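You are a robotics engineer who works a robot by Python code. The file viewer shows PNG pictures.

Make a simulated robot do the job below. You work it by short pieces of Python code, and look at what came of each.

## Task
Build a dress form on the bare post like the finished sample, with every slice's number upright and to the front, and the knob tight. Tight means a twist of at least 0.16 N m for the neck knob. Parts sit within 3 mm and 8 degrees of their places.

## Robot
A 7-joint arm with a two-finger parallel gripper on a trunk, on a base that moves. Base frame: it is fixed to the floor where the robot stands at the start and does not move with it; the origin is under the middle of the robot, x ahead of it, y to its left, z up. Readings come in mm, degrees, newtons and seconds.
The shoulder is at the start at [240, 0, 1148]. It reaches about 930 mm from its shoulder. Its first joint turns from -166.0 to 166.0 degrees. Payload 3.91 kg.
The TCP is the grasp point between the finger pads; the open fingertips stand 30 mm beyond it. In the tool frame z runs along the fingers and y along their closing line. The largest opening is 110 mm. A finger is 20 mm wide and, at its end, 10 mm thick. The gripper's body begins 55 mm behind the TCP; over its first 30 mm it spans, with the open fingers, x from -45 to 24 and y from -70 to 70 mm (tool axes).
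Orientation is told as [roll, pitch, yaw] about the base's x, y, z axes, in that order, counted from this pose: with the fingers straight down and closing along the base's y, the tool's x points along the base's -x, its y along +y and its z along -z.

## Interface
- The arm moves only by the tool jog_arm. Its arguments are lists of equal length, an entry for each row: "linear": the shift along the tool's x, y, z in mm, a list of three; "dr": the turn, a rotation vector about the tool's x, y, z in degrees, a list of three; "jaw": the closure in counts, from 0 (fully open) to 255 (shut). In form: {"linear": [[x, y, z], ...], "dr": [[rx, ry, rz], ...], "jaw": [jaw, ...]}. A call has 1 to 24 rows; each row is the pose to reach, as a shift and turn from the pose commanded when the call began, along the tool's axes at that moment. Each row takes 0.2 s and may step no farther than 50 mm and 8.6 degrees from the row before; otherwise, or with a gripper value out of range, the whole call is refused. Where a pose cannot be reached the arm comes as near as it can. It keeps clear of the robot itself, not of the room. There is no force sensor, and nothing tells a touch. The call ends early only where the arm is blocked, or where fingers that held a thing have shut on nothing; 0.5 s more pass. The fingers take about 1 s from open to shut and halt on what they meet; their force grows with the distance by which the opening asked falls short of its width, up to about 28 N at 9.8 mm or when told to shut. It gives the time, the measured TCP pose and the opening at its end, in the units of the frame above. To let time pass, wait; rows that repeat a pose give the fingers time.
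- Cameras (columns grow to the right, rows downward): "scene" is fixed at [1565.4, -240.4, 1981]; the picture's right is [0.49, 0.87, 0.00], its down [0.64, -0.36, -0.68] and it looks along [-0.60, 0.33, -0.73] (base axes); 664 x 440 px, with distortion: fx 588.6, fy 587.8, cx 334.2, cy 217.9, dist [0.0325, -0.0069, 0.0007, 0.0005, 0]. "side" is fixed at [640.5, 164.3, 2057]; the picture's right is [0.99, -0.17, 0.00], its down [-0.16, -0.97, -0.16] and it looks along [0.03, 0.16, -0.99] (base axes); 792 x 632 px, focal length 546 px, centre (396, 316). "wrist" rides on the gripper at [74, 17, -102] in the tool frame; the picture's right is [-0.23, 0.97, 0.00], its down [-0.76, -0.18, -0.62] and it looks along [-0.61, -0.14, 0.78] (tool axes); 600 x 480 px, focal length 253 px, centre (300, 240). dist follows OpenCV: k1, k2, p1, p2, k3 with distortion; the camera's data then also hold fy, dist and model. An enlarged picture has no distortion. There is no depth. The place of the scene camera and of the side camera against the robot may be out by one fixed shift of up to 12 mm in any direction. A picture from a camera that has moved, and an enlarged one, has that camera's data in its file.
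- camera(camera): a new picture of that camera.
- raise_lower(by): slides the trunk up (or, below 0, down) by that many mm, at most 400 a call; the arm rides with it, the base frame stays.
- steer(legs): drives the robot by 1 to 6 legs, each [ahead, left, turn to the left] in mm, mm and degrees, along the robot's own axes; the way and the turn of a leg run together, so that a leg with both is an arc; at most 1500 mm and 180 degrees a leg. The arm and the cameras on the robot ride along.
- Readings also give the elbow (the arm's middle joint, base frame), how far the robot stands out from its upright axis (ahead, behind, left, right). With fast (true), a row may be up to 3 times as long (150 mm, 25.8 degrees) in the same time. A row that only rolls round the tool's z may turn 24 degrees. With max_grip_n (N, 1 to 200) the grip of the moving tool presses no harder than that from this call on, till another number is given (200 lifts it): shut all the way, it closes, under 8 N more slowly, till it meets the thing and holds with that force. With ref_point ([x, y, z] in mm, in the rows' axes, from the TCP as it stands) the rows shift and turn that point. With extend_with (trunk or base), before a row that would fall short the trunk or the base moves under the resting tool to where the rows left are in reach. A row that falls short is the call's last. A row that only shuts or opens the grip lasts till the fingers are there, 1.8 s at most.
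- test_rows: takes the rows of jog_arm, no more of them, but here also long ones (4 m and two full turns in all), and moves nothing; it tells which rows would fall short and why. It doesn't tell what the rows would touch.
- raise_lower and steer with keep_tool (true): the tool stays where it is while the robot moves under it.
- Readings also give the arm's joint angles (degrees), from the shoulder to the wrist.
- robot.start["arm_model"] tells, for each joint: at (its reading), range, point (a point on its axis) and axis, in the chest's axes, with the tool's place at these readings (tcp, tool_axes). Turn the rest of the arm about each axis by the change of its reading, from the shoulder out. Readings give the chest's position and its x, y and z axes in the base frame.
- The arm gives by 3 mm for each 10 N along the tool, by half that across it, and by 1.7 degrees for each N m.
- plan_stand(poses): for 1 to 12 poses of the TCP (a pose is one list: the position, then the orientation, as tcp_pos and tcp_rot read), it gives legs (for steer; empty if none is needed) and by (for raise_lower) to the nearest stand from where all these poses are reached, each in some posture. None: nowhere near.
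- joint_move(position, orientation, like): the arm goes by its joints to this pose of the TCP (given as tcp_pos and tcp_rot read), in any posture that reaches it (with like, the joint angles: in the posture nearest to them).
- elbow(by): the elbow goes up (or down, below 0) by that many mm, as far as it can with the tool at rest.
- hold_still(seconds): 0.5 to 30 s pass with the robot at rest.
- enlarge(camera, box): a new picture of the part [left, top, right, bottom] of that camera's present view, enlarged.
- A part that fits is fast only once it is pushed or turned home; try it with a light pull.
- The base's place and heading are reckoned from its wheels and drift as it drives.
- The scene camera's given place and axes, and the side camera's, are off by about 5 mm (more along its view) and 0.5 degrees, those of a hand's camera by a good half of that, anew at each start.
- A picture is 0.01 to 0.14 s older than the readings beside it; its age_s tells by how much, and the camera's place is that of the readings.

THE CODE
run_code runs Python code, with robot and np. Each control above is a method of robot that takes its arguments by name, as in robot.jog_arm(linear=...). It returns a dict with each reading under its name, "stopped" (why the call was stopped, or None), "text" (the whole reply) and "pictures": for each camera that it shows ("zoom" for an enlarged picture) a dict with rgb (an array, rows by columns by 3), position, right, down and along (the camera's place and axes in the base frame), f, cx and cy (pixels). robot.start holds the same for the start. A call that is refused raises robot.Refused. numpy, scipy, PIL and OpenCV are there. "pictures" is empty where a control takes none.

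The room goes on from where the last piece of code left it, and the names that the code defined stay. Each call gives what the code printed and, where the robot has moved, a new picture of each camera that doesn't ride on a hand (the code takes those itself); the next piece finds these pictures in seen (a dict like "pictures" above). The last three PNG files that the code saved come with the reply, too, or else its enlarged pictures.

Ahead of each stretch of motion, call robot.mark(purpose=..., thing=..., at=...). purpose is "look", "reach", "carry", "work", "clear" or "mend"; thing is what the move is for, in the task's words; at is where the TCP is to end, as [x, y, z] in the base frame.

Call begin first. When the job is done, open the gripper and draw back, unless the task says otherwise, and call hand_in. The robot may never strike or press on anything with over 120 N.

Request:
begin()

```text
The code runs in /workdir/runs/start0.
t: 0.0
tcp_pos: [457.9, -213.8, 1176.0]
tcp_rot: [0.0, 0.0, 0.0]
gripper_width: 110.0
joint angles: [109.8, 101.7, -53.9, 127.0, 122.8, -109.8, 26.9]
elbow: [149.1, -337.3, 1243.4]
trunk travel left (down, up): [-663.0, 20.0]
robot x, y, heading: [0.5, 2.1, -0.4]
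stands out: [507.0, 340.0, 340.0, 412.0]
chest position: [139.9, 0.9, 1148.6]
chest axes: [[1.0, 0.0, 0.0], [0.0, 1.0, 0.0], [0.0, 0.0, 1.0]]
at 0 s; pictures: scene, side
```

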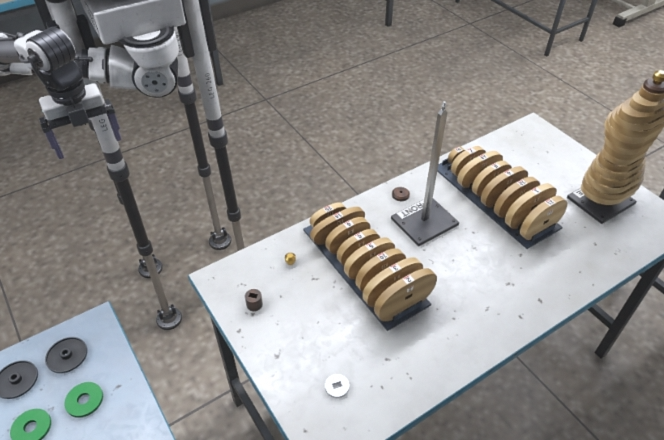

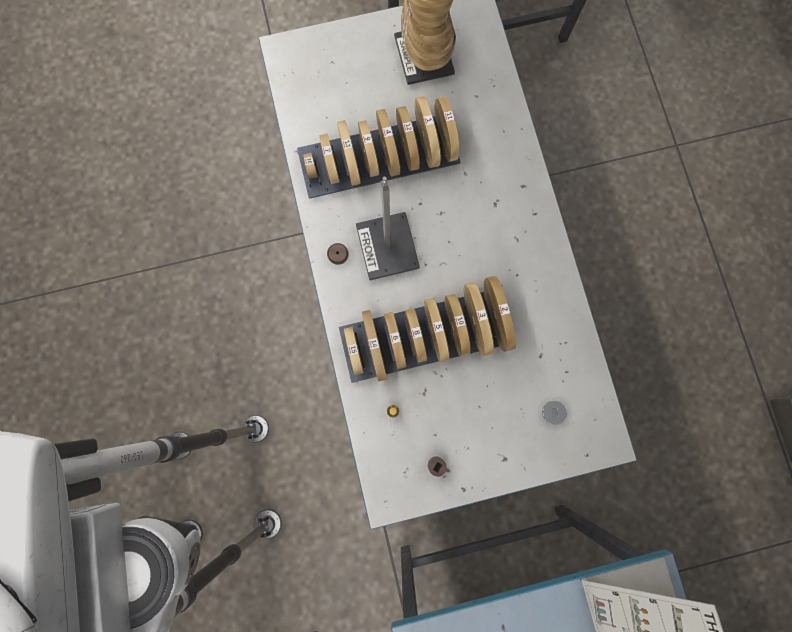

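```python
from PIL import Image
import cv2
print({k:(v if k!='pictures' else list(v)) for k,v in robot.start.items()})
def save(p,name):
    Image.fromarray(p['rgb']).save(name)
def zoom(cam,box,name):
    r=robot.enlarge(camera=cam,box=box); p=r['pictures']['zoom']; save(p,name); return p
z1=zoom('side',[280,80,480,240],'a.png')
z2=zoom('side',[325,255,535,415],'b.png')
z3=zoom('scene',[540,55,664,235],'c.png')
print({k:v for k,v in z1.items() if k!='rgb'}, z1['rgb'].shape)
```

```text
{'stopped': None, 'text': 't: 0.0\ntcp_pos: [457.9, -213.8, 1176.0]\ntcp_rot: [0.0, 0.0, 0.0]\ngripper_width: 110.0\njoint angles: [109.8, 101.7, -53.9, 127.0, 122.8, -109.8, 26.9]\nelbow: [149.1, -337.3, 1243.4]\ntrunk travel left (down, up): [-663.0, 20.0]\nrobot x, y, heading: [0.5, 2.1, -0.4]\nstands out: [507.0, 340.0, 340.0, 412.0]\nchest position: [139.9, 0.9, 1148.6]\nchest axes: [[1.0, 0.0, 0.0], [0.0, 1.0, 0.0], [0.0, 0.0, 1.0]]', 't': 0.0, 'tcp_pos': [457.9, -213.8, 1176.0], 'tcp_rot': [0.0, 0.0, 0.0], 'gripper_width': 110.0, 'joint angles': [109.8, 101.7, -53.9, 127.0, 122.8, -109.8, 26.9], 'elbow': [149.1, -337.3, 1243.4], 'trunk travel left (down, up)': [-663.0, 20.0], 'robot x, y, heading': [0.5, 2.1, -0.4], 'stands out': [507.0, 340.0, 340.0, 412.0], 'chest position': [139.9, 0.9, 1148.6], 'chest axes': [[1.0, 0.0, 0.0], [0.0, 1.0, 0.0], [0.0, 0.0, 1.0]], 'pictures': ['scene', 'wrist', 'side'], 'arm_model': {'at': [109.77, 101.7, -53.9, 126.96, 122.75, -109.82, 26.93], 'range': [[-164.0, 164.0], [-66.0, 124.0], [-147.0, 147.0], [2.0, 147.0], [-164.0, 164.0], [-115.0, 115.0], [-172.0, 172.0]], 'point': [[100.0, 0.0, 100.0], [100.0, 0.0, 0.0], [64.2, -99.5, 21.9], [9.0, -337.4, 93.3], [113.3, -317.8, 150.4], [318.7, -213.6, 233.4], [318.7, -213.6, 163.4]], 'axis': [[0.0, 0.0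, -1.0], [-0.941, 0.3383, 0.0], [-0.3313, -0.9215, 0.2028], [-0.499, 0.3535, 0.7912], [0.839, 0.4255, 0.3391], [0.4524, -0.8918, -0.0001], [0.0, 0.0, -1.0]], 'slides': [False, False, False, False, False, False, False], 'tcp': [318.7, -213.6, 28.4], 'tool_axes': [[-1.0, 0.0006, 0.0], [0.0006, 1.0, 0.0], [0.0, 0.0, -1.0]]}}
{'position': array([ 640.5,  164.3, 2057. ]), 'right': array([ 0.9862, -0.1653,  0.    ]), 'down': array([-0.1631, -0.9734, -0.1611]), 'along': array([ 0.0266,  0.1588, -0.9869]), 'f': 2155.4, 'cx': 459.2, 'cy': 932.2, 'age_s': 0.025} (632, 792, 3)
at 0 s; pictures: a.png, b.png, c.png
```

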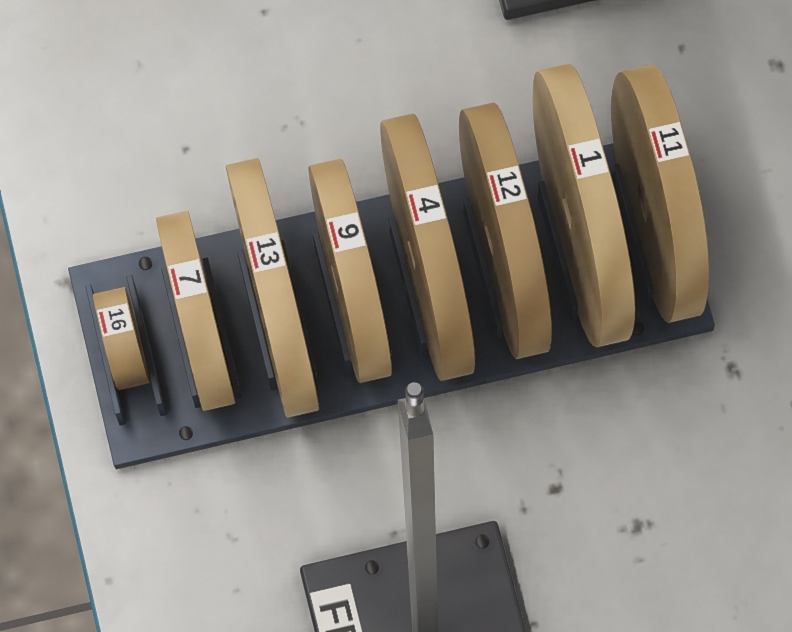

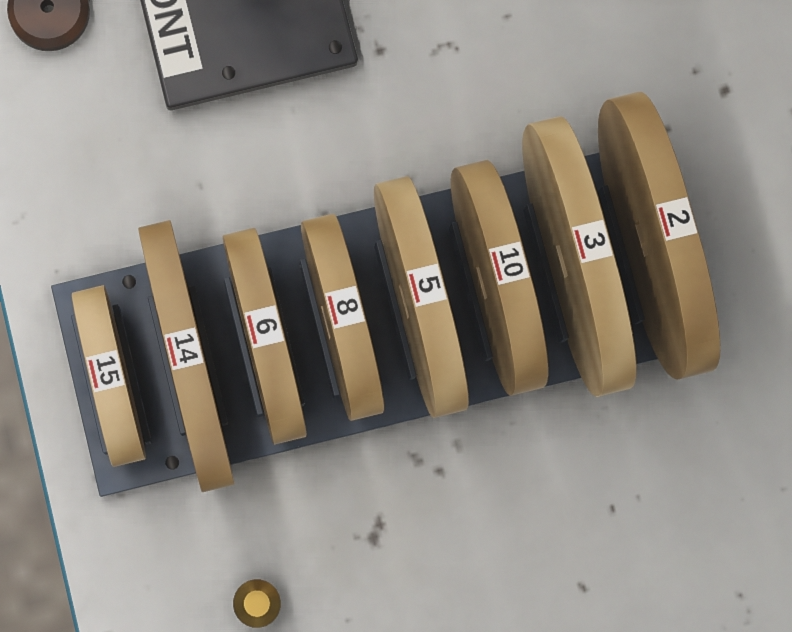

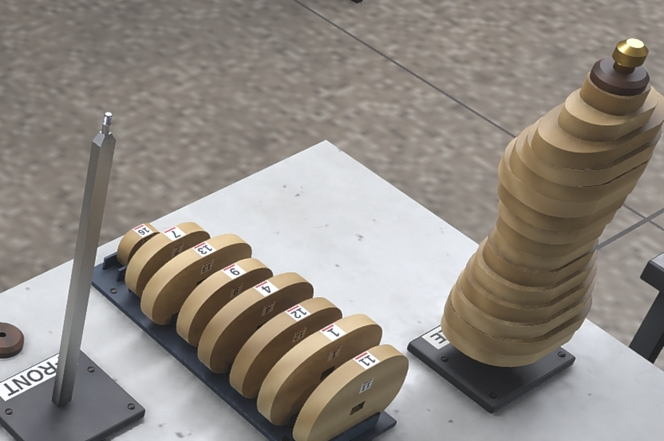

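```python
z1=zoom('side',[560,540,740,632],'a.png')
z2=zoom('scene',[220,235,370,410],'b.png')
z3=zoom('side',[360,0,490,100],'c.png')
```

```text
at 0 s; pictures: a.png, b.png, c.png
```

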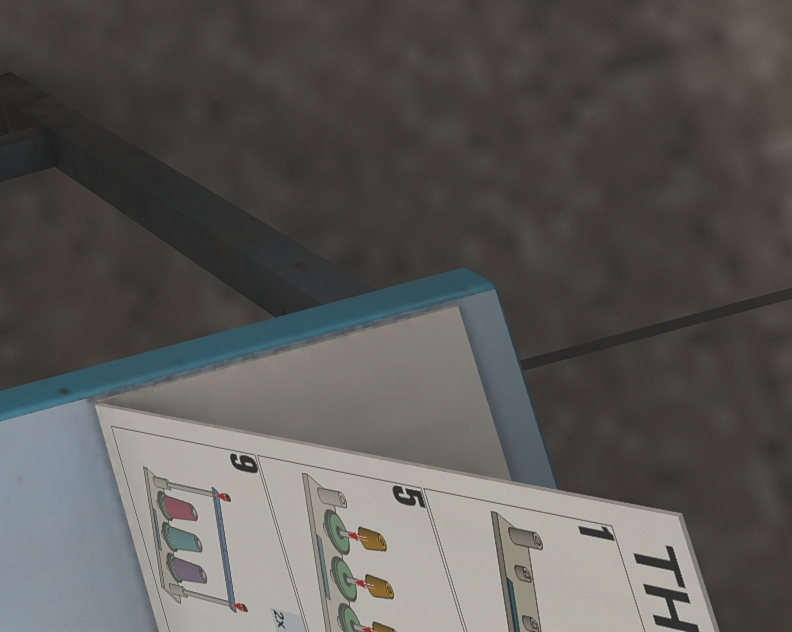

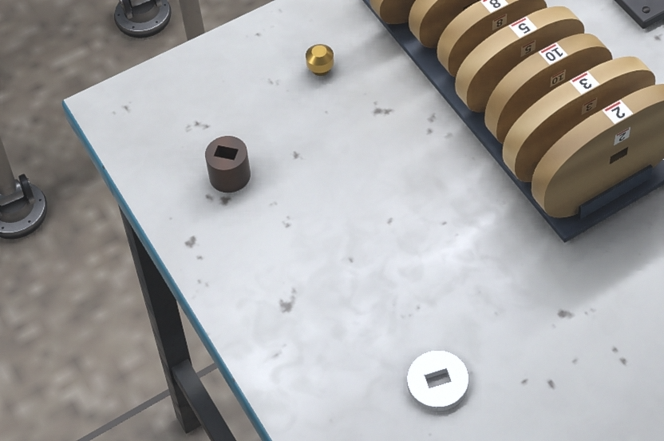

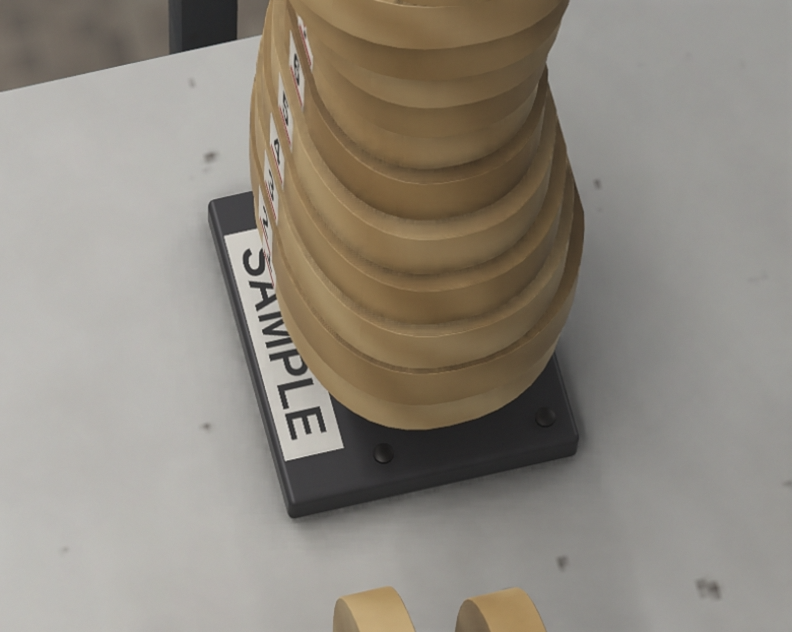

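```python
save(robot.start['pictures']['wrist'],'a.png')
z2=zoom('scene',[560,150,664,230],'b.png')
z3=zoom('scene',[600,55,664,125],'c.png')
```

```text
at 0 s; pictures: a.png, b.png, c.png
```

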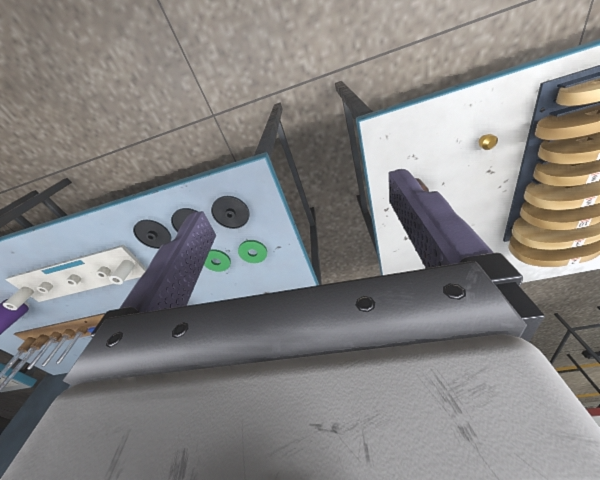

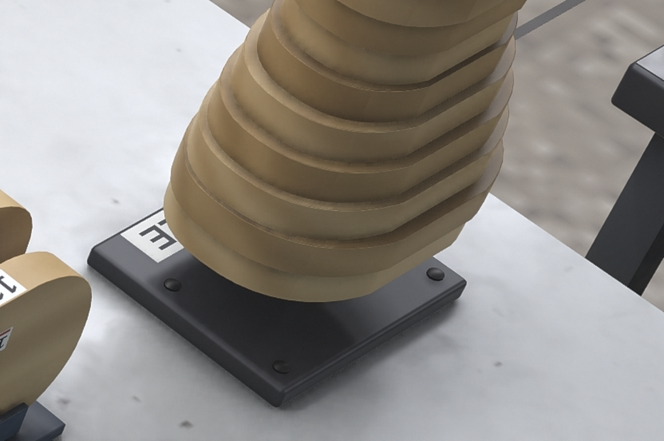

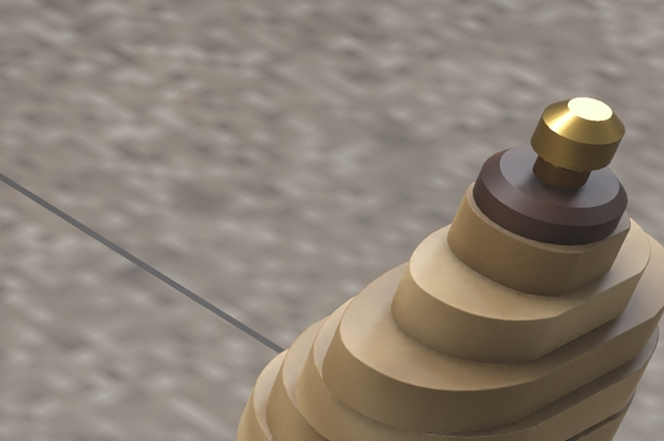

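```python
def ray(p,u,v):
    d=np.array(p['right'])*(u-p['cx'])/p['f']+np.array(p['down'])*(v-p['cy'])/p.get('fy',p['f'])+np.array(p['along'])
    return np.array(p['position'],float),d/np.linalg.norm(d)
def proj(p,X):
    X=np.array(X,float)-np.array(p['position']); z=X@np.array(p['along'])
    return np.stack([p['cx']+p['f']*(X@np.array(p['right']))/z, p['cy']+p.get('fy',p['f'])*(X@np.array(p['down']))/z],-1)
def tri(*rs):
    A=np.zeros((3,3));b=np.zeros(3)
    for o,d in rs:
        M=np.eye(3)-np.outer(d,d);A+=M;b+=M@o
    X=np.linalg.solve(A,b)
    return X,[float(np.linalg.norm(np.cross(X-o,d))) for o,d in rs]
def onz(p,u,v,z):
    o,d=ray(p,u,v); return o+d*(z-o[2])/d[2]
np.set_printoptions(precision=2,suppress=True,linewidth=150)
Z={}
Z['s_post']=zoom('side',[315,170,447,290],'a.png')
Z['c_post']=zoom('scene',[370,175,481,249],'b.png')
Z['c_top']=zoom('scene',[390,90,501,164],'c.png')
for k in Z: print(k,{a:b for a,b in Z[k].items() if a!='rgb'})
```

```text
s_post {'position': array([ 640.5,  164.3, 2057. ]), 'right': array([ 0.99, -0.17,  0.  ]), 'down': array([-0.16, -0.97, -0.16]), 'along': array([ 0.03,  0.16, -0.99]), 'f': 2873.9, 'cx': 475.0, 'cy': 768.9, 'age_s': 0.025}
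c_post {'position': array([1565.4, -240.4, 1981. ]), 'right': array([0.49, 0.87, 0.  ]), 'down': array([ 0.64, -0.36, -0.68]), 'along': array([-0.6 ,  0.33, -0.73]), 'f': 3499.1, 'cx': -209.7, 'cy': 255.2, 'age_s': 0.037}
c_top {'position': array([1565.4, -240.4, 1981. ]), 'right': array([0.49, 0.87, 0.  ]), 'down': array([ 0.64, -0.36, -0.68]), 'along': array([-0.6 ,  0.33, -0.73]), 'f': 3502.8, 'cx': -328.7, 'cy': 760.9, 'age_s': 0.037}
at 0 s; pictures: a.png, b.png, c.png
```

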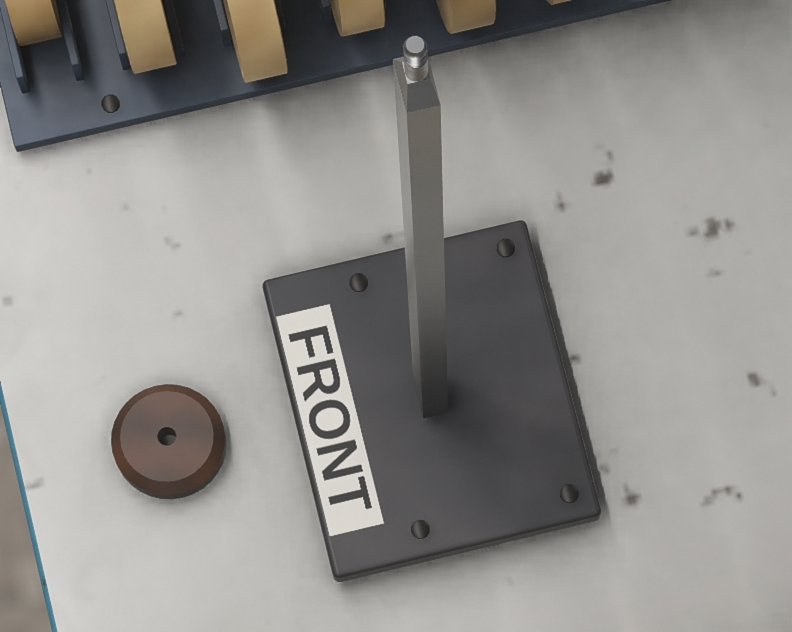

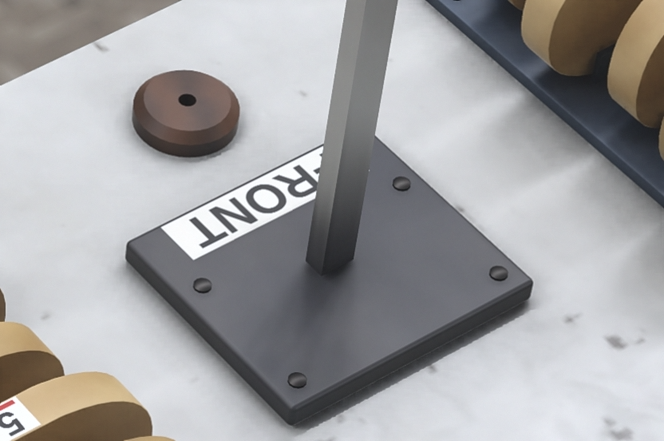

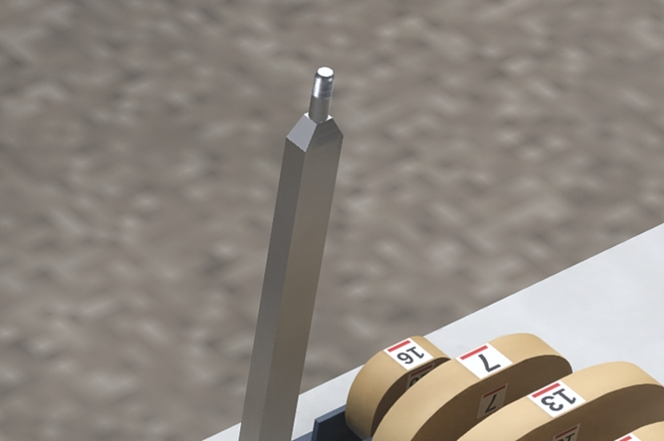

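```python
S,C,T=Z['s_post'],Z['c_post'],Z['c_top']
for n,a,b in [('screw FL(-y)',(420,529),(202,285)),('screw BR(-y)',(569,494),(297,380)),('screw B+y',(506,247),(498,273)),('screw F+y',(359,282),(401,183)),('cap hole',(167,436),(187,99))]:
    print(n,tri(ray(S,*a),ray(C,*b)))
print('top',tri(ray(S,415,44.5),ray(T,325,72)))
print('shoulder +x-y',tri(ray(S,440,105),ray(T,305,152)))
print('shoulder -x-y',tri(ray(S,407,111),ray(T,286,137)))
print('foot +x-y',tri(ray(S,448,413),ray(C,323,276)))
print('foot -x-y',tri(ray(S,423,417),ray(C,306,260)))
Z['s_knob']=zoom('side',[355,385,487,490],'a.png')
Z['c_knob']=zoom('scene',[215,244,326,318],'b.png')
Z['s_disc']=zoom('side',[490,360,622,465],'c.png')
```

```text
screw FL(-y) (array([667.82, 489.79, 739.58]), [3.8775665998925026, 3.8775665998925133])
screw BR(-y) (array([739.92, 495.07, 739.5 ]), [3.732952444833825, 3.7329524448337685])
screw B+y (array([730.73, 619.36, 739.9 ]), [4.122312532948346, 4.1223125329483485])
screw F+y (array([658.7 , 613.81, 740.16]), [3.9855138386147395, 3.985513838614811])
cap hole (array([557.11, 554.34, 739.3 ]), [3.801820811595883, 3.801820811595679])
top (array([ 684.2 ,  552.24, 1147.27]), [3.9079256833634903, 3.9079256833632816])
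shoulder +x-y (array([ 690.73,  542.81, 1115.51]), [3.8680224437628774, 3.8680224437628756])
shoulder -x-y (array([ 679.04,  542.2 , 1115.63]), [4.164109607019642, 4.164109607019382])
foot +x-y (array([690.34, 544.18, 738.58]), [3.2692029895767347, 3.2692029895765966])
foot -x-y (array([678.06, 543.47, 738.98]), [3.9107926488485973, 3.910792648848194])
at 0 s; pictures: a.png, b.png, c.png
```

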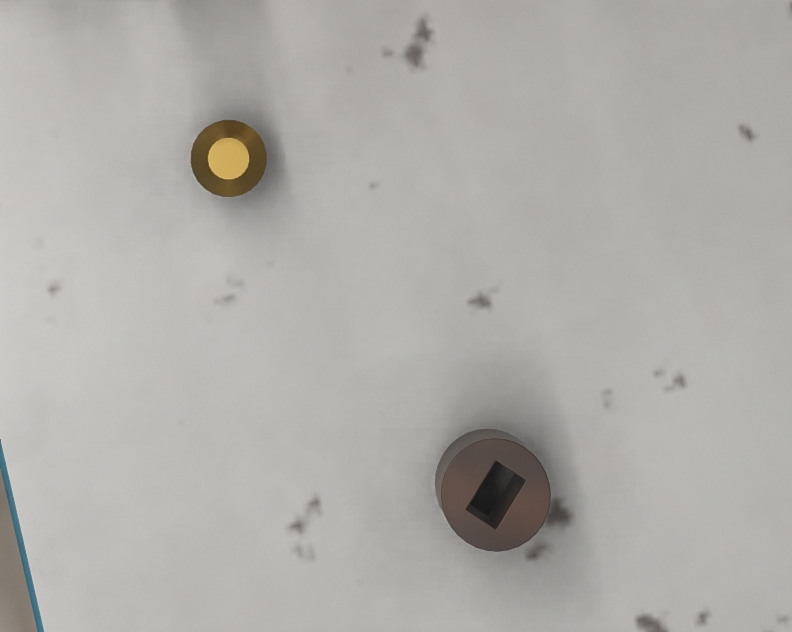

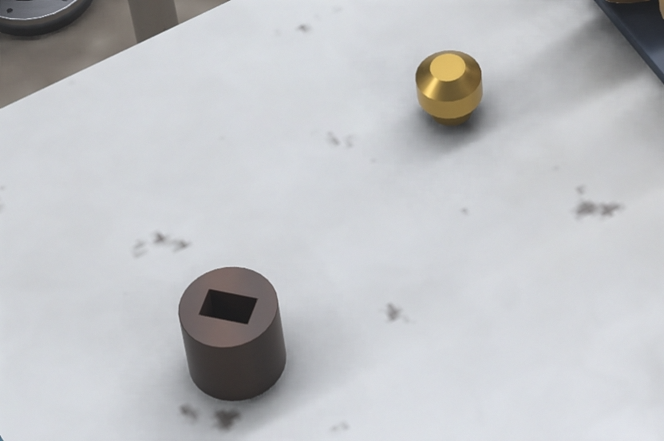

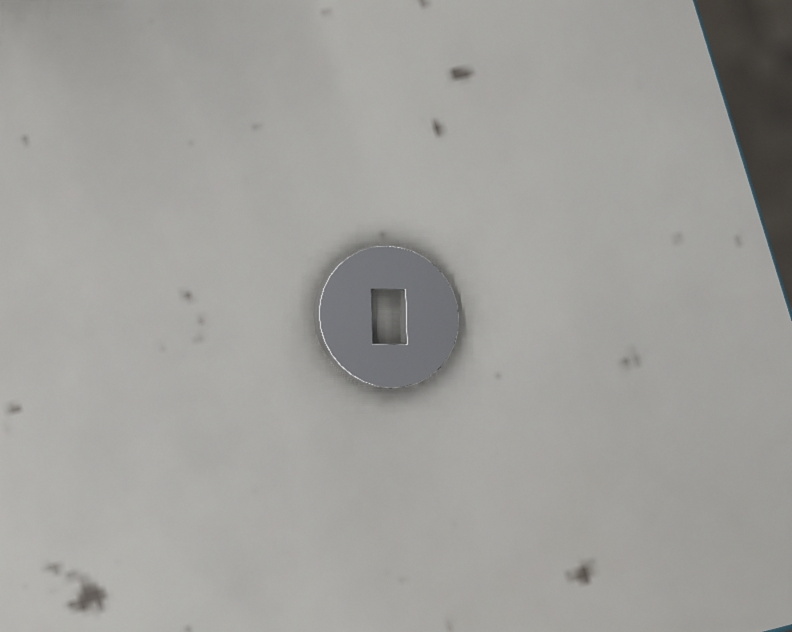

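```python
Z['c_disc']=zoom('scene',[282,348,393,422],'a.png')
Z['c_rackR']=zoom('scene',[345,250,456,335],'b.png')
Z['c_rackL']=zoom('scene',[480,175,591,255],'c.png')
```

```text
at 0 s; pictures: a.png, b.png, c.png
```

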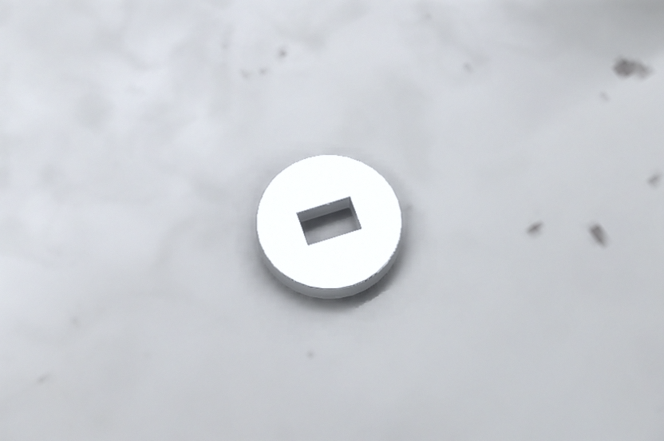

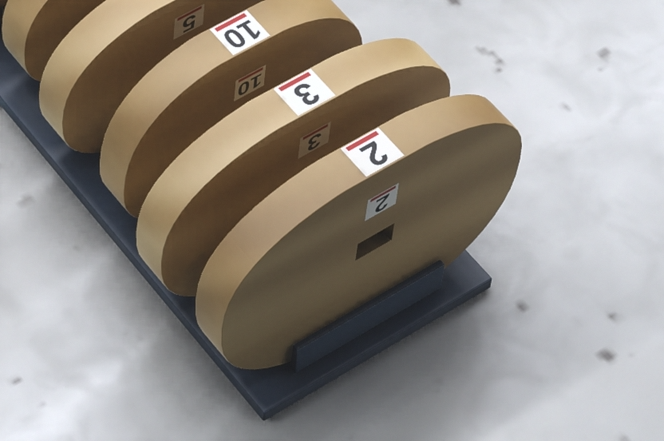

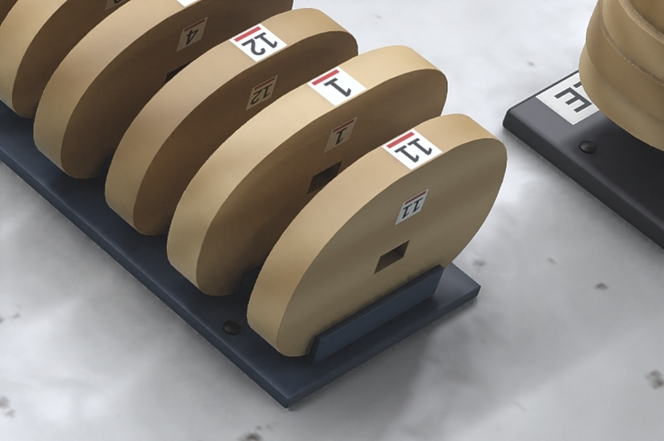

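```python
Z['c_grip']=zoom('scene',[20,75,150,165],'a.png')
Z['c_arm']=zoom('scene',[0,0,250,170],'b.png')
Z['s_arm']=zoom('side',[0,400,290,632],'c.png')
print({a:b for a,b in robot.start['pictures']['wrist'].items() if a!='rgb'})
print(repr(robot.start['pictures']['wrist']['right'].tolist()),robot.start['pictures']['wrist']['down'].tolist(),robot.start['pictures']['wrist']['along'].tolist())
print([robot.start['pictures']['scene'][k].tolist() for k in ('right','down','along')])
```

```text
{'position': array([ 385.1, -196.5, 1278.8]), 'right': array([ 0.23,  0.97, -0.  ]), 'down': array([ 0.76, -0.18,  0.62]), 'along': array([ 0.61, -0.14, -0.78]), 'f': 253.1, 'cx': 300.0, 'cy': 240.0, 'age_s': 0.041}
[0.2293, 0.9734, -0.0012] [0.7608, -0.1785, 0.624] [0.6072, -0.1439, -0.7815]
[[0.4859, 0.874, 0.0], [0.6392, -0.3553, -0.682], [-0.5961, 0.3314, -0.7313]]
at 0 s; pictures: a.png, b.png, c.png
```

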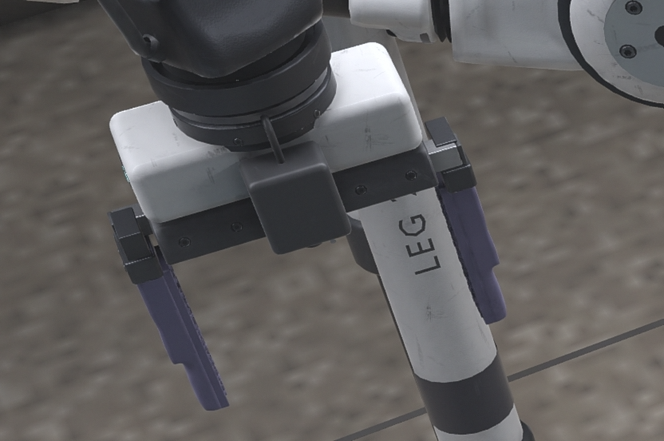

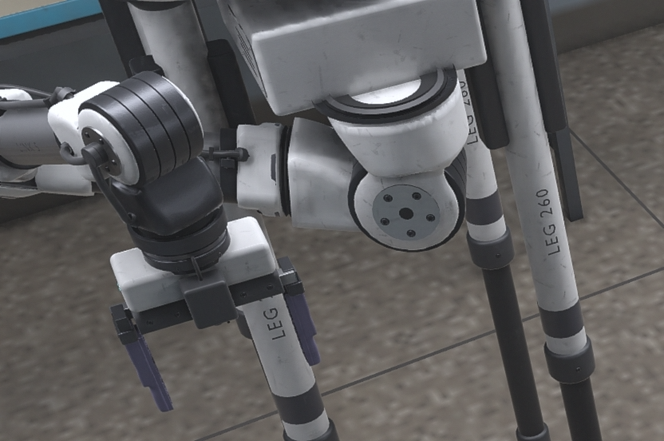

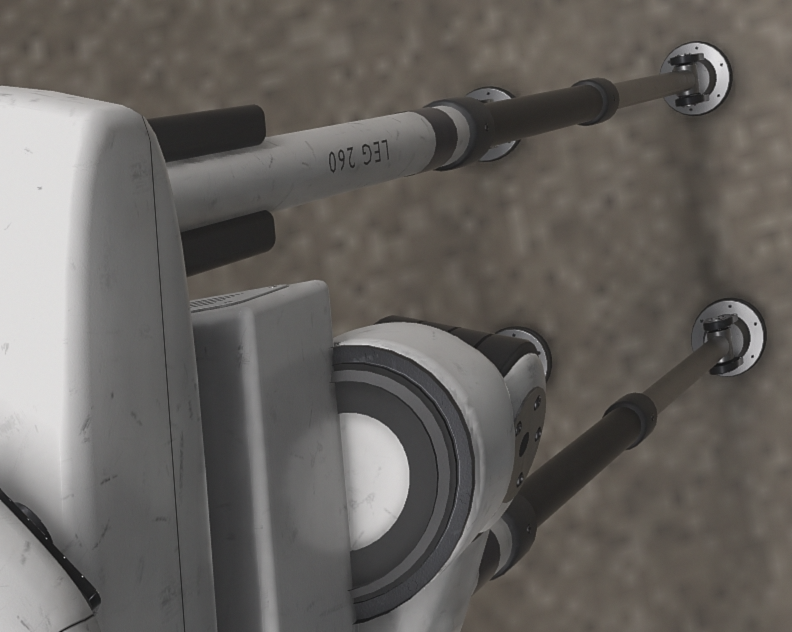

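```python
from scipy.spatial.transform import Rotation as Rot
from scipy.optimize import least_squares
from scipy import ndimage as ndi
P0={k:robot.start['pictures'][k] for k in ('scene','side')}
SZ={'scene':(664,440),'side':(792,632),'wrist':(600,480)}
def zat(cam,X,k=6,name=None,P=None):
    u,v=proj(P or P0[cam],X);W,H=SZ[cam];w,h=W/k,H/k
    l=min(max(u-w/2,0),W-w);t=min(max(v-h/2,0),H-h)
    p=robot.enlarge(camera=cam,box=[int(round(l)),int(round(t)),int(round(l+w)),int(round(t+h))])['pictures']['zoom'];p['cam']=cam
    if name: save(p,name)
    return p
def ortho(p,O,ex,ey,nx,ny,res):
    # centre O; columns along ex, rows along ey
    gx,gy=np.meshgrid((np.arange(nx)-(nx-1)/2)*res,(np.arange(ny)-(ny-1)/2)*res)
    X=np.array(O,float)+gx[...,None]*np.array(ex,float)+gy[...,None]*np.array(ey,float)
    uv=(proj(p,X)-0.5).astype(np.float32)
    return cv2.remap(p['rgb'],uv[...,0],uv[...,1],cv2.INTER_CUBIC)
# spots on the table in side view
g=cv2.cvtColor(P0['side']['rgb'],cv2.COLOR_RGB2GRAY).astype(float)
spots=[(425,394),(435,436),(407,473),(387,490),(484,478),(505,459),(587,455),(567,371),(563,346),(520,212),(491,237),(444,247),(442,200),(421,193),(471,87),(472,63),(452,82),(293,72),(351,83),(345,58),(466,489),(497,405)]
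M=[]
for s in spots:
    X=onz(P0['side'],*s,727)
    a=zat('side',X);b=zat('scene',X)
    A=cv2.cvtColor(ortho(a,X,[1,0,0],[0,-1,0],91,91,.4),cv2.COLOR_RGB2GRAY).astype(np.float32)
    B=cv2.cvtColor(ortho(b,X,[1,0,0],[0,-1,0],171,171,.4),cv2.COLOR_RGB2GRAY).astype(np.float32)
    hp=lambda I:cv2.GaussianBlur(I,(0,0),1)/cv2.GaussianBlur(I+1,(0,0),8)
    r=cv2.matchTemplate(hp(B),hp(A),cv2.TM_CCOEFF_NORMED);_,mx,_,(j,i)=cv2.minMaxLoc(r)
    if 0<i<80 and 0<j<80:
        dj=.5*(r[i,j-1]-r[i,j+1])/(r[i,j-1]-2*r[i,j]+r[i,j+1]);di=.5*(r[i-1,j]-r[i+1,j])/(r[i-1,j]-2*r[i,j]+r[i+1,j])
        d=np.array([(j+dj-40)*.4,-(i+di-40)*.4,0])
        print(s,X,round(mx,2),d)
        if mx>.8: M.append((ray(a,*proj(a,X))[1],ray(b,*proj(b,X+d))[1]))
print(len(M))
```

```text
(425, 394) [713.85 178.63 727.  ] 1.0 [-1.2  -7.67  0.  ]
(435, 436) [720.14  77.05 727.  ] 0.99 [-1.43 -7.5   0.  ]
(407, 473) [639.93   3.94 727.  ] 0.98 [-1.37 -7.28  0.  ]
(387, 490) [587.12 -26.37 727.  ] 0.39 [-1.49 -7.74  0.  ]
(505, 459) [874.22  -2.8  727.  ] 0.96 [-1.87 -7.68  0.  ]
(587, 455) [1067.78  -25.9   727.  ] 0.29 [-3.23 -7.76  0.  ]
(567, 371) [1063.7   176.09  727.  ] 0.99 [-1.8 -8.3  0. ]
(563, 346) [1067.16  237.36  727.  ] 1.0 [-1.66 -8.39  0.  ]
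(520, 212) [1032.43  590.97  727.  ] 0.37 [-0.97 -7.45  0.  ]
(491, 237) [946.78 538.27 727.  ] 0.26 [ -1.62 -14.86   0.  ]
(444, 247) [824.85 532.17 727.  ] 0.9 [-0.43 -8.78  0.  ]
(421, 193) [792.37 682.86 727.  ] 0.73 [-0.43 -9.15  0.  ]
(471, 87) [974.1  952.15 727.  ] 0.23 [ 0.03 -9.3   0.  ]
(452, 82) [927.05 974.68 727.  ] 0.82 [ 0.45 -6.42  0.  ]
(293, 72) [ 514.58 1073.25  727.  ] 0.98 [  1.38 -10.67   0.  ]
(351, 83) [ 662.11 1016.16  727.  ] 0.98 [ 0.71 -9.98  0.  ]
(345, 58) [ 657.36 1090.84  727.  ] 0.21 [  0.41 -10.87   0.  ]
(466, 489) [770.43 -54.8  727.  ] 0.99 [-1.77 -7.45  0.  ]
(497, 405) [880.11 124.2  727.  ] 0.26 [14.85 -4.88  0.  ]
11
at 0 s; pictures: 063_zoom.png, 064_zoom.png, 065_zoom.png
```

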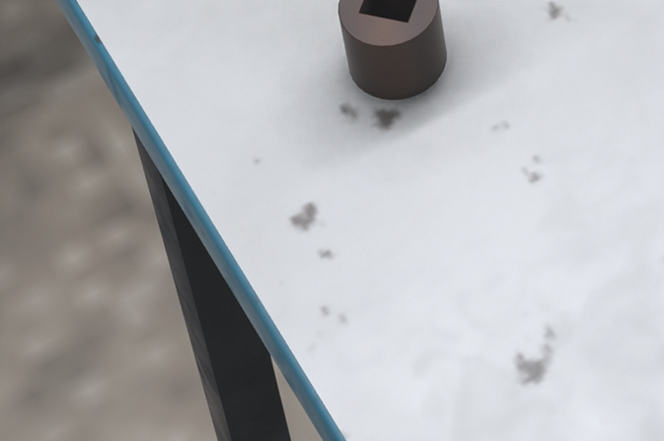

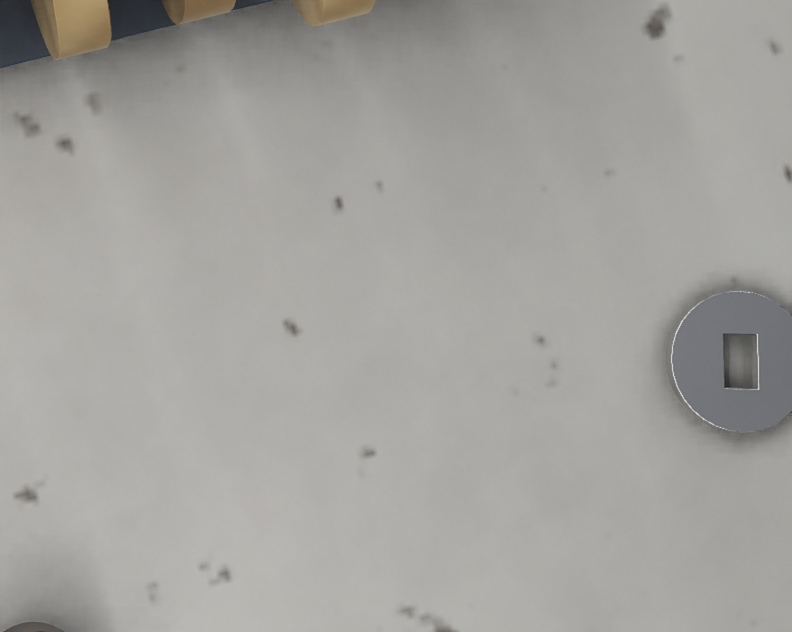

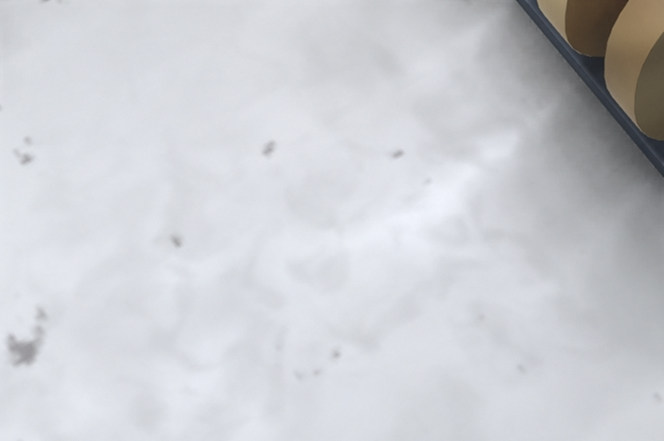

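```python
R0=np.diag([-1.,1,-1])
def Rrpy(rpy): return Rot.from_euler('xyz',rpy,degrees=True).as_matrix()@R0
def rpyR(R): return Rot.from_matrix(R@R0).as_euler('xyz',degrees=True)
def Rv(v): return Rot.from_rotvec(np.radians(v)).as_matrix()
def camR(p):
    U,_,Vt=np.linalg.svd(np.stack([p['right'],p['down'],p['along']],1));return U@Vt
hp=lambda I:cv2.GaussianBlur(I,(0,0),1)/cv2.GaussianBlur(I+1,(0,0),8)
gray=lambda I:cv2.cvtColor(I,cv2.COLOR_RGB2GRAY).astype(np.float32)
def match(a,Xa,b,Xb,n=91,s=40,res=.4):
    A=gray(ortho(a,Xa,[1,0,0],[0,-1,0],n,n,res));B=gray(ortho(b,Xb,[1,0,0],[0,-1,0],n+2*s,n+2*s,res))
    r=cv2.matchTemplate(hp(B),hp(A),cv2.TM_CCOEFF_NORMED);_,mx,_,(j,i)=cv2.minMaxLoc(r)
    if not(0<i<2*s and 0<j<2*s): return 0,None
    dj=.5*(r[i,j-1]-r[i,j+1])/(r[i,j-1]-2*r[i,j]+r[i,j+1]);di=.5*(r[i-1,j]-r[i+1,j])/(r[i-1,j]-2*r[i,j]+r[i+1,j])
    return mx,Xb+np.array([(j+dj-s)*res,-(i+di-s)*res,0])
OBS=[] # cam, stand, pos, R, xy normalised, point name, sigma(rad)
def addobs(p,uv,name,stand=0,sig=None,cam=None,tool=None):
    cam=cam or p['cam'];q=p.get('raw',p)
    OBS.append(dict(cam=cam,stand=stand,pos=np.array(q['position'],float),R=camR(q),xy=np.array([(uv[0]-p['cx'])/p['f'],(uv[1]-p['cy'])/p['f']]),name=name,sig=sig or (1e-3 if cam=='wrist' else 1.5e-4),tool=tool))
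spots=[(425,394),(435,436),(407,473),(505,459),(567,371),(563,346),(444,247),(293,72),(351,83),(466,489),(386,487),(485,477),(519,213),(465,398),(594,418),(490,236),(331,110)]
PT={};REF={}
PW=robot.start['pictures']['wrist']
for i,s in enumerate(spots):
    X=onz(P0['side'],*s,727);n='t%d'%i
    a=zat('side',X);b=zat('scene',X);mx,Xb=match(a,X,b,X);mw=0
    REF[n]=(a,proj(a,X));PT[n]=X;addobs(a,proj(a,X),n)
    if mx>.85: addobs(b,proj(b,Xb),n)
    u,v=proj(PW,X)
    if 10<u<590 and 10<v<470:
        w=zat('wrist',X,P=PW);mw,Xw=match(a,X,w,X,s=70)
        if mw>.8: addobs(w,proj(w,Xw),n);print('   wrist',Xw-X)
    print(n,X,round(mx,2),round(mw,2))
for k in Z: Z[k]['cam']='side' if k[0]=='s' else 'scene'
for n,a,b,cc in [('scr0',(420,529),(202,285),C),('scr1',(569,494),(297,380),C),('scr2',(506,247),(498,273),C),('scr3',(359,282),(401,183),C),('cap',(167,436),(187,99.5),C),('top',(415,44.5),(325,72),T),('sh1',(440,105),(305,152),T),('sh0',(407,111),(286,137),T),('ft1',(448,413),(323,276),C),('ft0',(423,417),(306,260),C)]:
    addobs(S,a,n,sig=3e-4);addobs(cc,b,n,sig=3e-4);PT[n]=tri(ray(S,*a),ray(cc,*b))[0]
for n,a,b in [('knob',(228.5,158.5),(448,67)),('sp0',(496,460),(257.5,298)),('sp1',(526,480),(248,324)),('sp2',(495.5,529.5),(199.5,314.5)),('sp3',(465.5,510),(209,289))]:
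    addobs(Z['s_knob'],a,n,sig=3e-4);addobs(Z['c_knob'],b,n,sig=3e-4);PT[n]=tri(ray(Z['s_knob'],*a),ray(Z['c_knob'],*b))[0]
for n,a,b in [('d0',(371,289),(350,197)),('d1',(406,289),(361.5,228.5)),('d2',(407.5,344),(308,245)),('d3',(372.5,344.5),(297,213))]:
    addobs(Z['s_disc'],a,n,sig=3e-4);addobs(Z['c_disc'],b,n,sig=3e-4);PT[n]=tri(ray(Z['s_disc'],*a),ray(Z['c_disc'],*b))[0]
Z['w_f1']=zoom('wrist',[365,150,465,230],'a.png');Z['w_f0']=zoom('wrist',[140,195,240,275],'b.png');Z['w_knob']=zoom('wrist',[440,100,540,180],'c.png')
for s in (1,-1):
    for x in (10,-10):
        for y in (55,65):
            X=np.array(robot.start['tcp_pos'])+Rrpy([0,0,0])@np.array([x,s*y,30]);print(x,s*y,proj(Z['w_f1' if s>0 else 'w_f0'],X),proj(Z['c_grip'],X))
```

```text
wrist [ 5.08 -9.89  0.  ]
t0 [713.85 178.63 727.  ] 1.0 0.99
t1 [720.14  77.05 727.  ] 0.99 0.61
   wrist [ 5.44 -6.39  0.  ]
t2 [639.93   3.94 727.  ] 0.98 0.97
t3 [874.22  -2.8  727.  ] 0.96 0.34
t4 [1063.7   176.09  727.  ] 0.99 0.3
t5 [1067.16  237.36  727.  ] 1.0 0
t6 [824.85 532.17 727.  ] 0.9 0
t7 [ 514.58 1073.25  727.  ] 0.98 0
t8 [ 662.11 1016.16  727.  ] 0.98 0
t9 [770.43 -54.8  727.  ] 0.99 0.42
t10 [585.91 -19.29 727.  ] 0 0.28
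t11 [819.63 -35.43 727.  ] 0.25 0.19
t12 [1029.38  588.78  727.  ] 0.24 0
t13 [807.28 153.29 727.  ] 0.24 0.38
t14 [1103.37   55.6   727.  ] 0.95 0.28
t15 [944.79 541.27 727.  ] 0.24 0
t16 [598.42 948.36 727.  ] 0 0
10 55 [180.4   74.63] [501.85 313.86]
10 65 [295.95  49.6 ] [523.78 307.  ]
-10 55 [180.66 268.15] [513.92 338.85]
-10 65 [286.68 247.07] [536.01 331.86]
10 -55 [403.4   48.79] [253.11 391.73]
10 -65 [312.45  68.49] [229.79 399.03]
-10 -55 [486.85 205.65] [263.16 418.18]
-10 -65 [401.84 222.55] [239.64 425.62]
at 0 s; pictures: a.png, b.png, c.png
```

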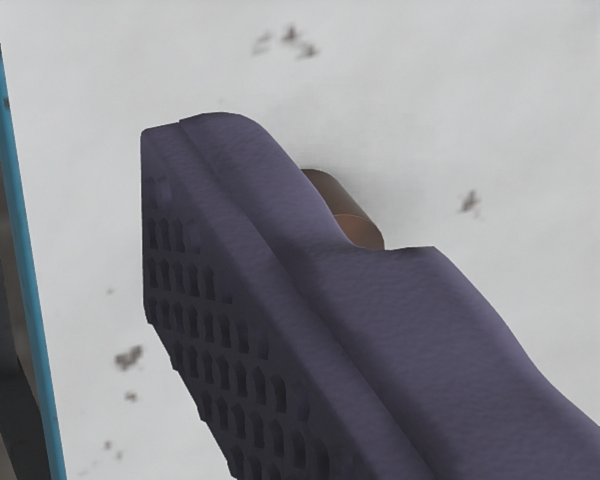

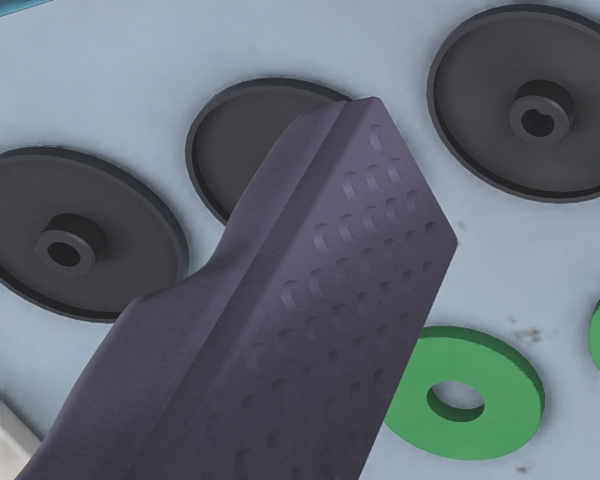

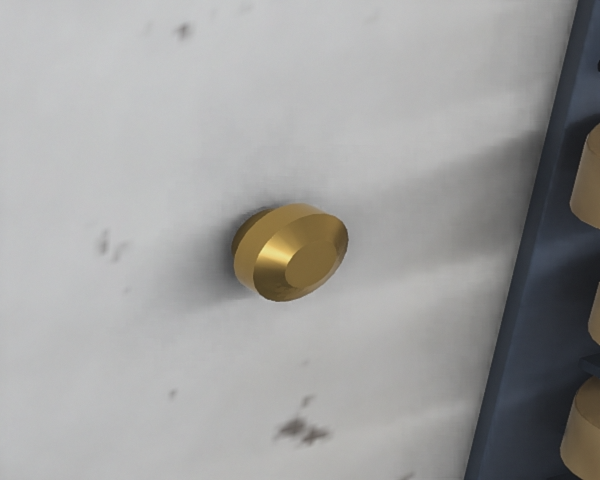

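```python
for k in ('w_f1','w_f0','w_knob'): Z[k]['cam']='wrist'
tool0=(np.array([458.6,-213.6,1176.7]),Rrpy([0,0,0]))
addobs(Z['w_f1'],(142,130),'F++',tool=tool0+(110,),sig=2e-3);addobs(Z['w_f1'],(144,316),'F-+',tool=tool0+(110,),sig=3e-3)
addobs(Z['w_f0'],(378,96),'F+-',tool=tool0+(110,),sig=2e-3);addobs(Z['w_f0'],(458,243),'F--',tool=tool0+(110,),sig=2e-3)
addobs(Z['c_grip'],(229,405),'F--',tool=tool0+(110,),sig=6e-4);addobs(Z['c_grip'],(487,323),'F-+',tool=tool0+(110,),sig=6e-4)
addobs(Z['w_knob'],(311,264.5),'knob')
CAL={'scene':np.zeros(6),'side':np.zeros(6),'wrist':np.zeros(6),'zt':np.array([727.]),'tip':np.array([10.,30.])}
STAND={0:np.zeros(3)};STANDC={0:np.zeros(3)}
def standT(s,E=None):
    e=(E or STAND)[s];R=Rv([0,0,e[2]]);c=STANDC[s]
    return R,c-R@c+np.array([e[0],e[1],0])
def truecam(cam,pos,R,stand,K=None,E=None):
    c=(K or CAL)[cam]
    if cam=='wrist':
        Rs,ts=standT(stand,E);return Rs@(pos+R@c[:3])+ts,Rs@R@Rv(c[3:])
    return pos+c[:3],Rv(c[3:])@R
def bundle(verbose=True):
    from collections import Counter
    cnt=Counter(o['name'] for o in OBS)
    names=[n for n in PT if cnt[n]>=2];ob=[o for o in OBS if o['tool'] is not None or o['name'] in names]
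    st=[s for s in STAND if s!=0]
    x0=np.concatenate([CAL[k] for k in CAL]+[STAND[s] for s in st]+[PT[n] for n in names])
    def un(x):
        i=0;K={};E={0:np.zeros(3)};Q={}
        for k in CAL: K[k]=x[i:i+len(CAL[k])];i+=len(CAL[k])
        for s in st: E[s]=x[i:i+3];i+=3
        for n in names: Q[n]=x[i:i+3];i+=3
        return K,E,Q
    def f(x):
        K,E,Q=un(x);r=[];RC={k:Rv(K[k][3:]) for k in SZ};TS={s:standT(s,E) for s in E}
        for o in ob:
            c=K[o['cam']];Rs,ts=TS[o['stand']]
            if o['cam']=='wrist': p,R=Rs@(o['pos']+o['R']@c[:3])+ts,Rs@o['R']@RC['wrist']
            else: p,R=o['pos']+c[:3],RC[o['cam']]@o['R']
            n=o['name']
            if o['tool'] is not None:
                tp,tR,w=o['tool']
                loc=np.array([int(n[1]+'1')*K['tip'][0],int(n[2]+'1')*w/2,K['tip'][1]]) if n[0]=='F' else Q[n]
                X=Rs@(tp+tR@loc)+ts
            else: X=Q[n]
            v=(X-p)@R;r+=list((v[:2]/v[2]-o['xy'])/o['sig'])
        a,b=K['scene'],K['side']
        r+=list((a[:3]+b[:3])/2/7)+list((a[:3]-b[:3])/6)+list(a[3:]/.35)+list(b[3:]/.35)+list(K['wrist'][:3]/2.2)+list(K['wrist'][3:]/.2)
        r+=[(K['tip'][0]-10)/.7,(K['tip'][1]-30)/1.5]
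        for s in st: r+=list(E[s]/[15,15,1.5])
        for n in names:
            if n[0]=='t' and n!='top': r.append((Q[n][2]-K['zt'][0])/.05)
        for a,b in (('sh0','ft0'),('sh1','ft1')): r+=list((Q[a]-Q[b])[:2]/.1)
        return np.array(r)
    s=least_squares(f,x0,loss='soft_l1',f_scale=2,x_scale='jac');K,E,Q=un(s.x)
    CAL.update(K);STAND.update(E);PT.update(Q)
    if verbose:
        sd=np.sqrt(np.diag(np.linalg.inv(s.jac.T@s.jac)));Ks,Es,Qs=un(sd)
        for k in K: print(k,K[k],'+-',Ks[k])
        for k in st: print('stand',k,E[k],Es[k])
        rr=f(s.x)[:2*len(ob)].reshape(-1,2);print('rms',np.sqrt((rr**2).mean()),[(o['cam'],o['name'],r.round(1)) for o,r in zip(ob,rr) if abs(r).max()>3])
        print('top',Q['top'],Qs['top'])
bundle()
for n in PT:
    if n[0]!='t': print(n,PT[n])
CUR=0
def fix(p,stand=None):
    q=p.get('raw',p);pos,R=truecam(p['cam'],np.array(q['position'],float),camR(q),p.get('stand',CUR if stand is None else stand))
    o=dict(p);o.update(raw=q,position=pos,right=R[:,0],down=R[:,1],along=R[:,2],stand=p.get('stand',CUR if stand is None else stand));return o
Image.new('RGB',(8,8)).save('a.png')
```

```text
scene [  0.96   6.54 -12.69   0.01   0.07  -0.16] +- [4.95 3.22 4.11 0.04 0.05 0.16]
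side [  1.38   1.17 -14.99  -0.06  -0.14  -0.27] +- [2.   2.04 4.24 0.05 0.04 0.16]
wrist [ 2.94 -2.82 -1.66  0.1   0.19 -0.03] +- [0.38 0.96 1.09 0.19 0.11 0.12]
zt [722.18] +- [2.84]
tip [ 9.72 29.41] +- [0.19 1.32]
rms 0.32133172280837335 []
top [ 690.86  552.73 1139.93] [2.48 3.48 1.98]
scr0 [675.2  489.79 737.34]
scr1 [746.7  494.77 737.07]
scr2 [738.2  617.99 737.59]
scr3 [666.76 612.66 738.01]
cap [565.82 554.08 737.06]
sh1 [ 697.47  543.3  1108.49]
sh0 [ 685.73  542.82 1108.61]
ft1 [697.49 543.31 736.33]
ft0 [685.72 542.83 736.94]
knob [635.88 151.17 752.28]
sp0 [716.91  22.77 762.14]
sp1 [726.86  13.7  761.92]
sp2 [712.21  -2.14 761.61]
sp3 [702.26   6.74 761.7 ]
d0 [1008.22   94.41  730.15]
d1 [1021.76   91.91  730.29]
d2 [1017.72   70.93  730.27]
d3 [1004.17   73.35  730.37]
at 0 s; pictures: a.png
```

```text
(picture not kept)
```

```python
for k in P0: P0[k]['cam']=k
PF={k:fix(P0[k]) for k in P0}
def zf(cam,X,k=6,name=None):
    if cam=='wrist':
        w=robot.camera(camera='wrist')['pictures']['wrist'];w['cam']='wrist';return fix(zat(cam,X,k,name,P=fix(w)))
    return fix(zat(cam,X,k,name,P=fix(P0[cam])))
lab_px={16:(309.5,161),7:(327,150.5),13:(347,144),9:(367,138.5),4:(388,132),12:(408,127),1:(428.5,120.5),11:(449,116),15:(353,349.5),14:(373.5,343.5),6:(395,338),8:(416,332.5),5:(438,327),10:(459.5,321),3:(482,315.5),2:(504.5,309)}
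YAW=4.0
ex=Rv([0,0,YAW])[:,0];ey=Rv([0,0,YAW])[:,1];ez=np.array([0,0,1.])
def redbar(p,X,res=.2,n=200):
    I=ortho(p,X,ex,ey,n,n,res).astype(float)
    red=(I[...,0]-I[...,1])/(I[...,0]+1)-0.6*np.clip((I[...,1]-I[...,2])/(I[...,0]+1),0,1)
    m=(red>.3)&(I[...,0]>120);L,k=ndi.label(m)
    best=None
    for i in range(1,k+1):
        ii,jj=np.nonzero(L==i)
        if len(ii)<150: continue
        c=np.array([jj.mean(),ii.mean()])-(n-1)/2
        if best is None or np.linalg.norm(c)<np.linalg.norm(best[0]): best=(c,np.ptp(ii)*res)
    return None if best is None else (X+ex*best[0][0]*res+ey*best[0][1]*res,best[1])
LAB={};tiles=[]
for n in range(1,17):
    X=onz(PF['side'],*lab_px[n],820);a=zf('side',X);b=zf('scene',X,k=5)
    o,d=ray(a,*proj(a,X));sc=[]
    zs=np.arange(765,860,.5)
    for z in zs:
        Y=o+d*(z-o[2])/d[2];A=ortho(a,Y,ex,ey,40,56,.5).astype(np.float32);B=ortho(b,Y,ex,ey,40,56,.5).astype(np.float32)
        sc.append(cv2.matchTemplate(A,B,cv2.TM_CCOEFF_NORMED)[0,0])
    z=zs[np.argmax(sc)];Y=o+d*(z-o[2])/d[2]
    ra=redbar(a,Y-7*ex);rb=redbar(b,Y-7*ex)
    Rr,e=tri(ray(a,*proj(a,ra[0])),ray(b,*proj(b,rb[0])));LAB[n]=Rr
    addobs(a,proj(a,ra[0]),'L%d'%n,sig=2e-4);addobs(b,proj(b,rb[0]),'L%d'%n,sig=2e-4);PT['L%d'%n]=Rr
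    print(n,Y,round(max(sc),2),Rr,round(e[0],2),(Rr-PT['top'])@ex,(Rr-PT['top'])@ey)
    tiles.append(np.vstack([ortho(a,Rr+7*ex,-ey,-ex,160,160,.25),ortho(b,Rr+7*ex,-ey,-ex,160,160,.25)]))
Image.fromarray(np.vstack([np.hstack(tiles[:8]),np.hstack(tiles[8:])])).save('a.png')
def grid(I,res,step=10):
    I=I.copy();h,w=I.shape[:2]
    for k in range(-40,41):
        x=int(round((w-1)/2+k*step/res));y=int(round((h-1)/2+k*step/res));c=(255,0,0) if k==0 else (0,200,255)
        if 0<=x<w: I[::4,x]=c
        if 0<=y<h: I[y,::4]=c
    return I
out=[]
for n in (2,11):
    X=LAB[n]+17.5*ex-50*ez;b=zf('scene',X,k=5);out.append(grid(ortho(b,X,ey,-ez,801,521,.25),.25))
Image.fromarray(np.vstack(out)).save('b.png')
```

```text
1 [832.24 801.62 850.  ] 0.93 [825.38 801.9  849.95] 0.03 151.57570276267572 239.18471278889496
2 [916.62 329.84 855.  ] 0.98 [908.86 328.83 854.98] 0.02 201.85117270780145 -238.56459319195716
3 [866.45 325.19 846.  ] 0.97 [859.25 325.26 846.05] 0.04 152.11184002533537 -238.65849260004472
4 [734.41 794.86 839.  ] 0.97 [726.11 794.77 839.15] 0.06 52.05328640300192 238.99251141036802
5 [767.05 318.42 830.  ] 0.96 [759.95 318.21 830.12] 0.04 52.56724804005872 -238.76781452873826
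6 [667.97 311.39 821.  ] 0.97 [660.67 311.15 821.16] 0.02 -46.9676019770183 -238.88411170023923
7 [584.3  784.98 815.5 ] 0.96 [577.23 784.11 815.31] 0.05 -97.21121225333022 238.74870907310435
8 [716.84 315.78 820.  ] 0.95 [710.37 314.65 820.19] 0.07 2.8565437253091246 -238.8601266736518
9 [683.23 792.7  828.  ] 0.95 [676.47 791.28 828.18] 0.06 2.2891712544032723 238.97610878944494
10 [815.86 322.44 839.  ] 0.96 [809.61 321.74 839.02] 0.04 102.34626615732043 -238.71324725229243
11 [882.26 805.76 848.  ] 0.97 [875.05 805.47 848.  ] 0.05 201.3697176705055 239.2728450968952
12 [783.08 798.86 840.  ] 0.97 [775.77 798.25 840.12] 0.07 101.83297279529282 238.99660402403157
13 [634.15 787.94 826.  ] 0.95 [626.84 787.66 826.2 ] 0.05 -47.47251718829925 238.81993881145223
14 [617.99 308.72 809.  ] 0.96 [611.05 307.63 809.16] 0.01 -96.71551443696004 -238.93340388342574
15 [569.07 304.85 793.5 ] 0.96 [561.38 304.06 793.29] 0.05 -146.50500783612912 -239.02894303863079
16 [536.56 780.79 784.5 ] 0.95 [527.59 780.55 784.4 ] 0.0 -146.97671314432966 238.6537628615132
at 0 s; pictures: a.png, b.png
```

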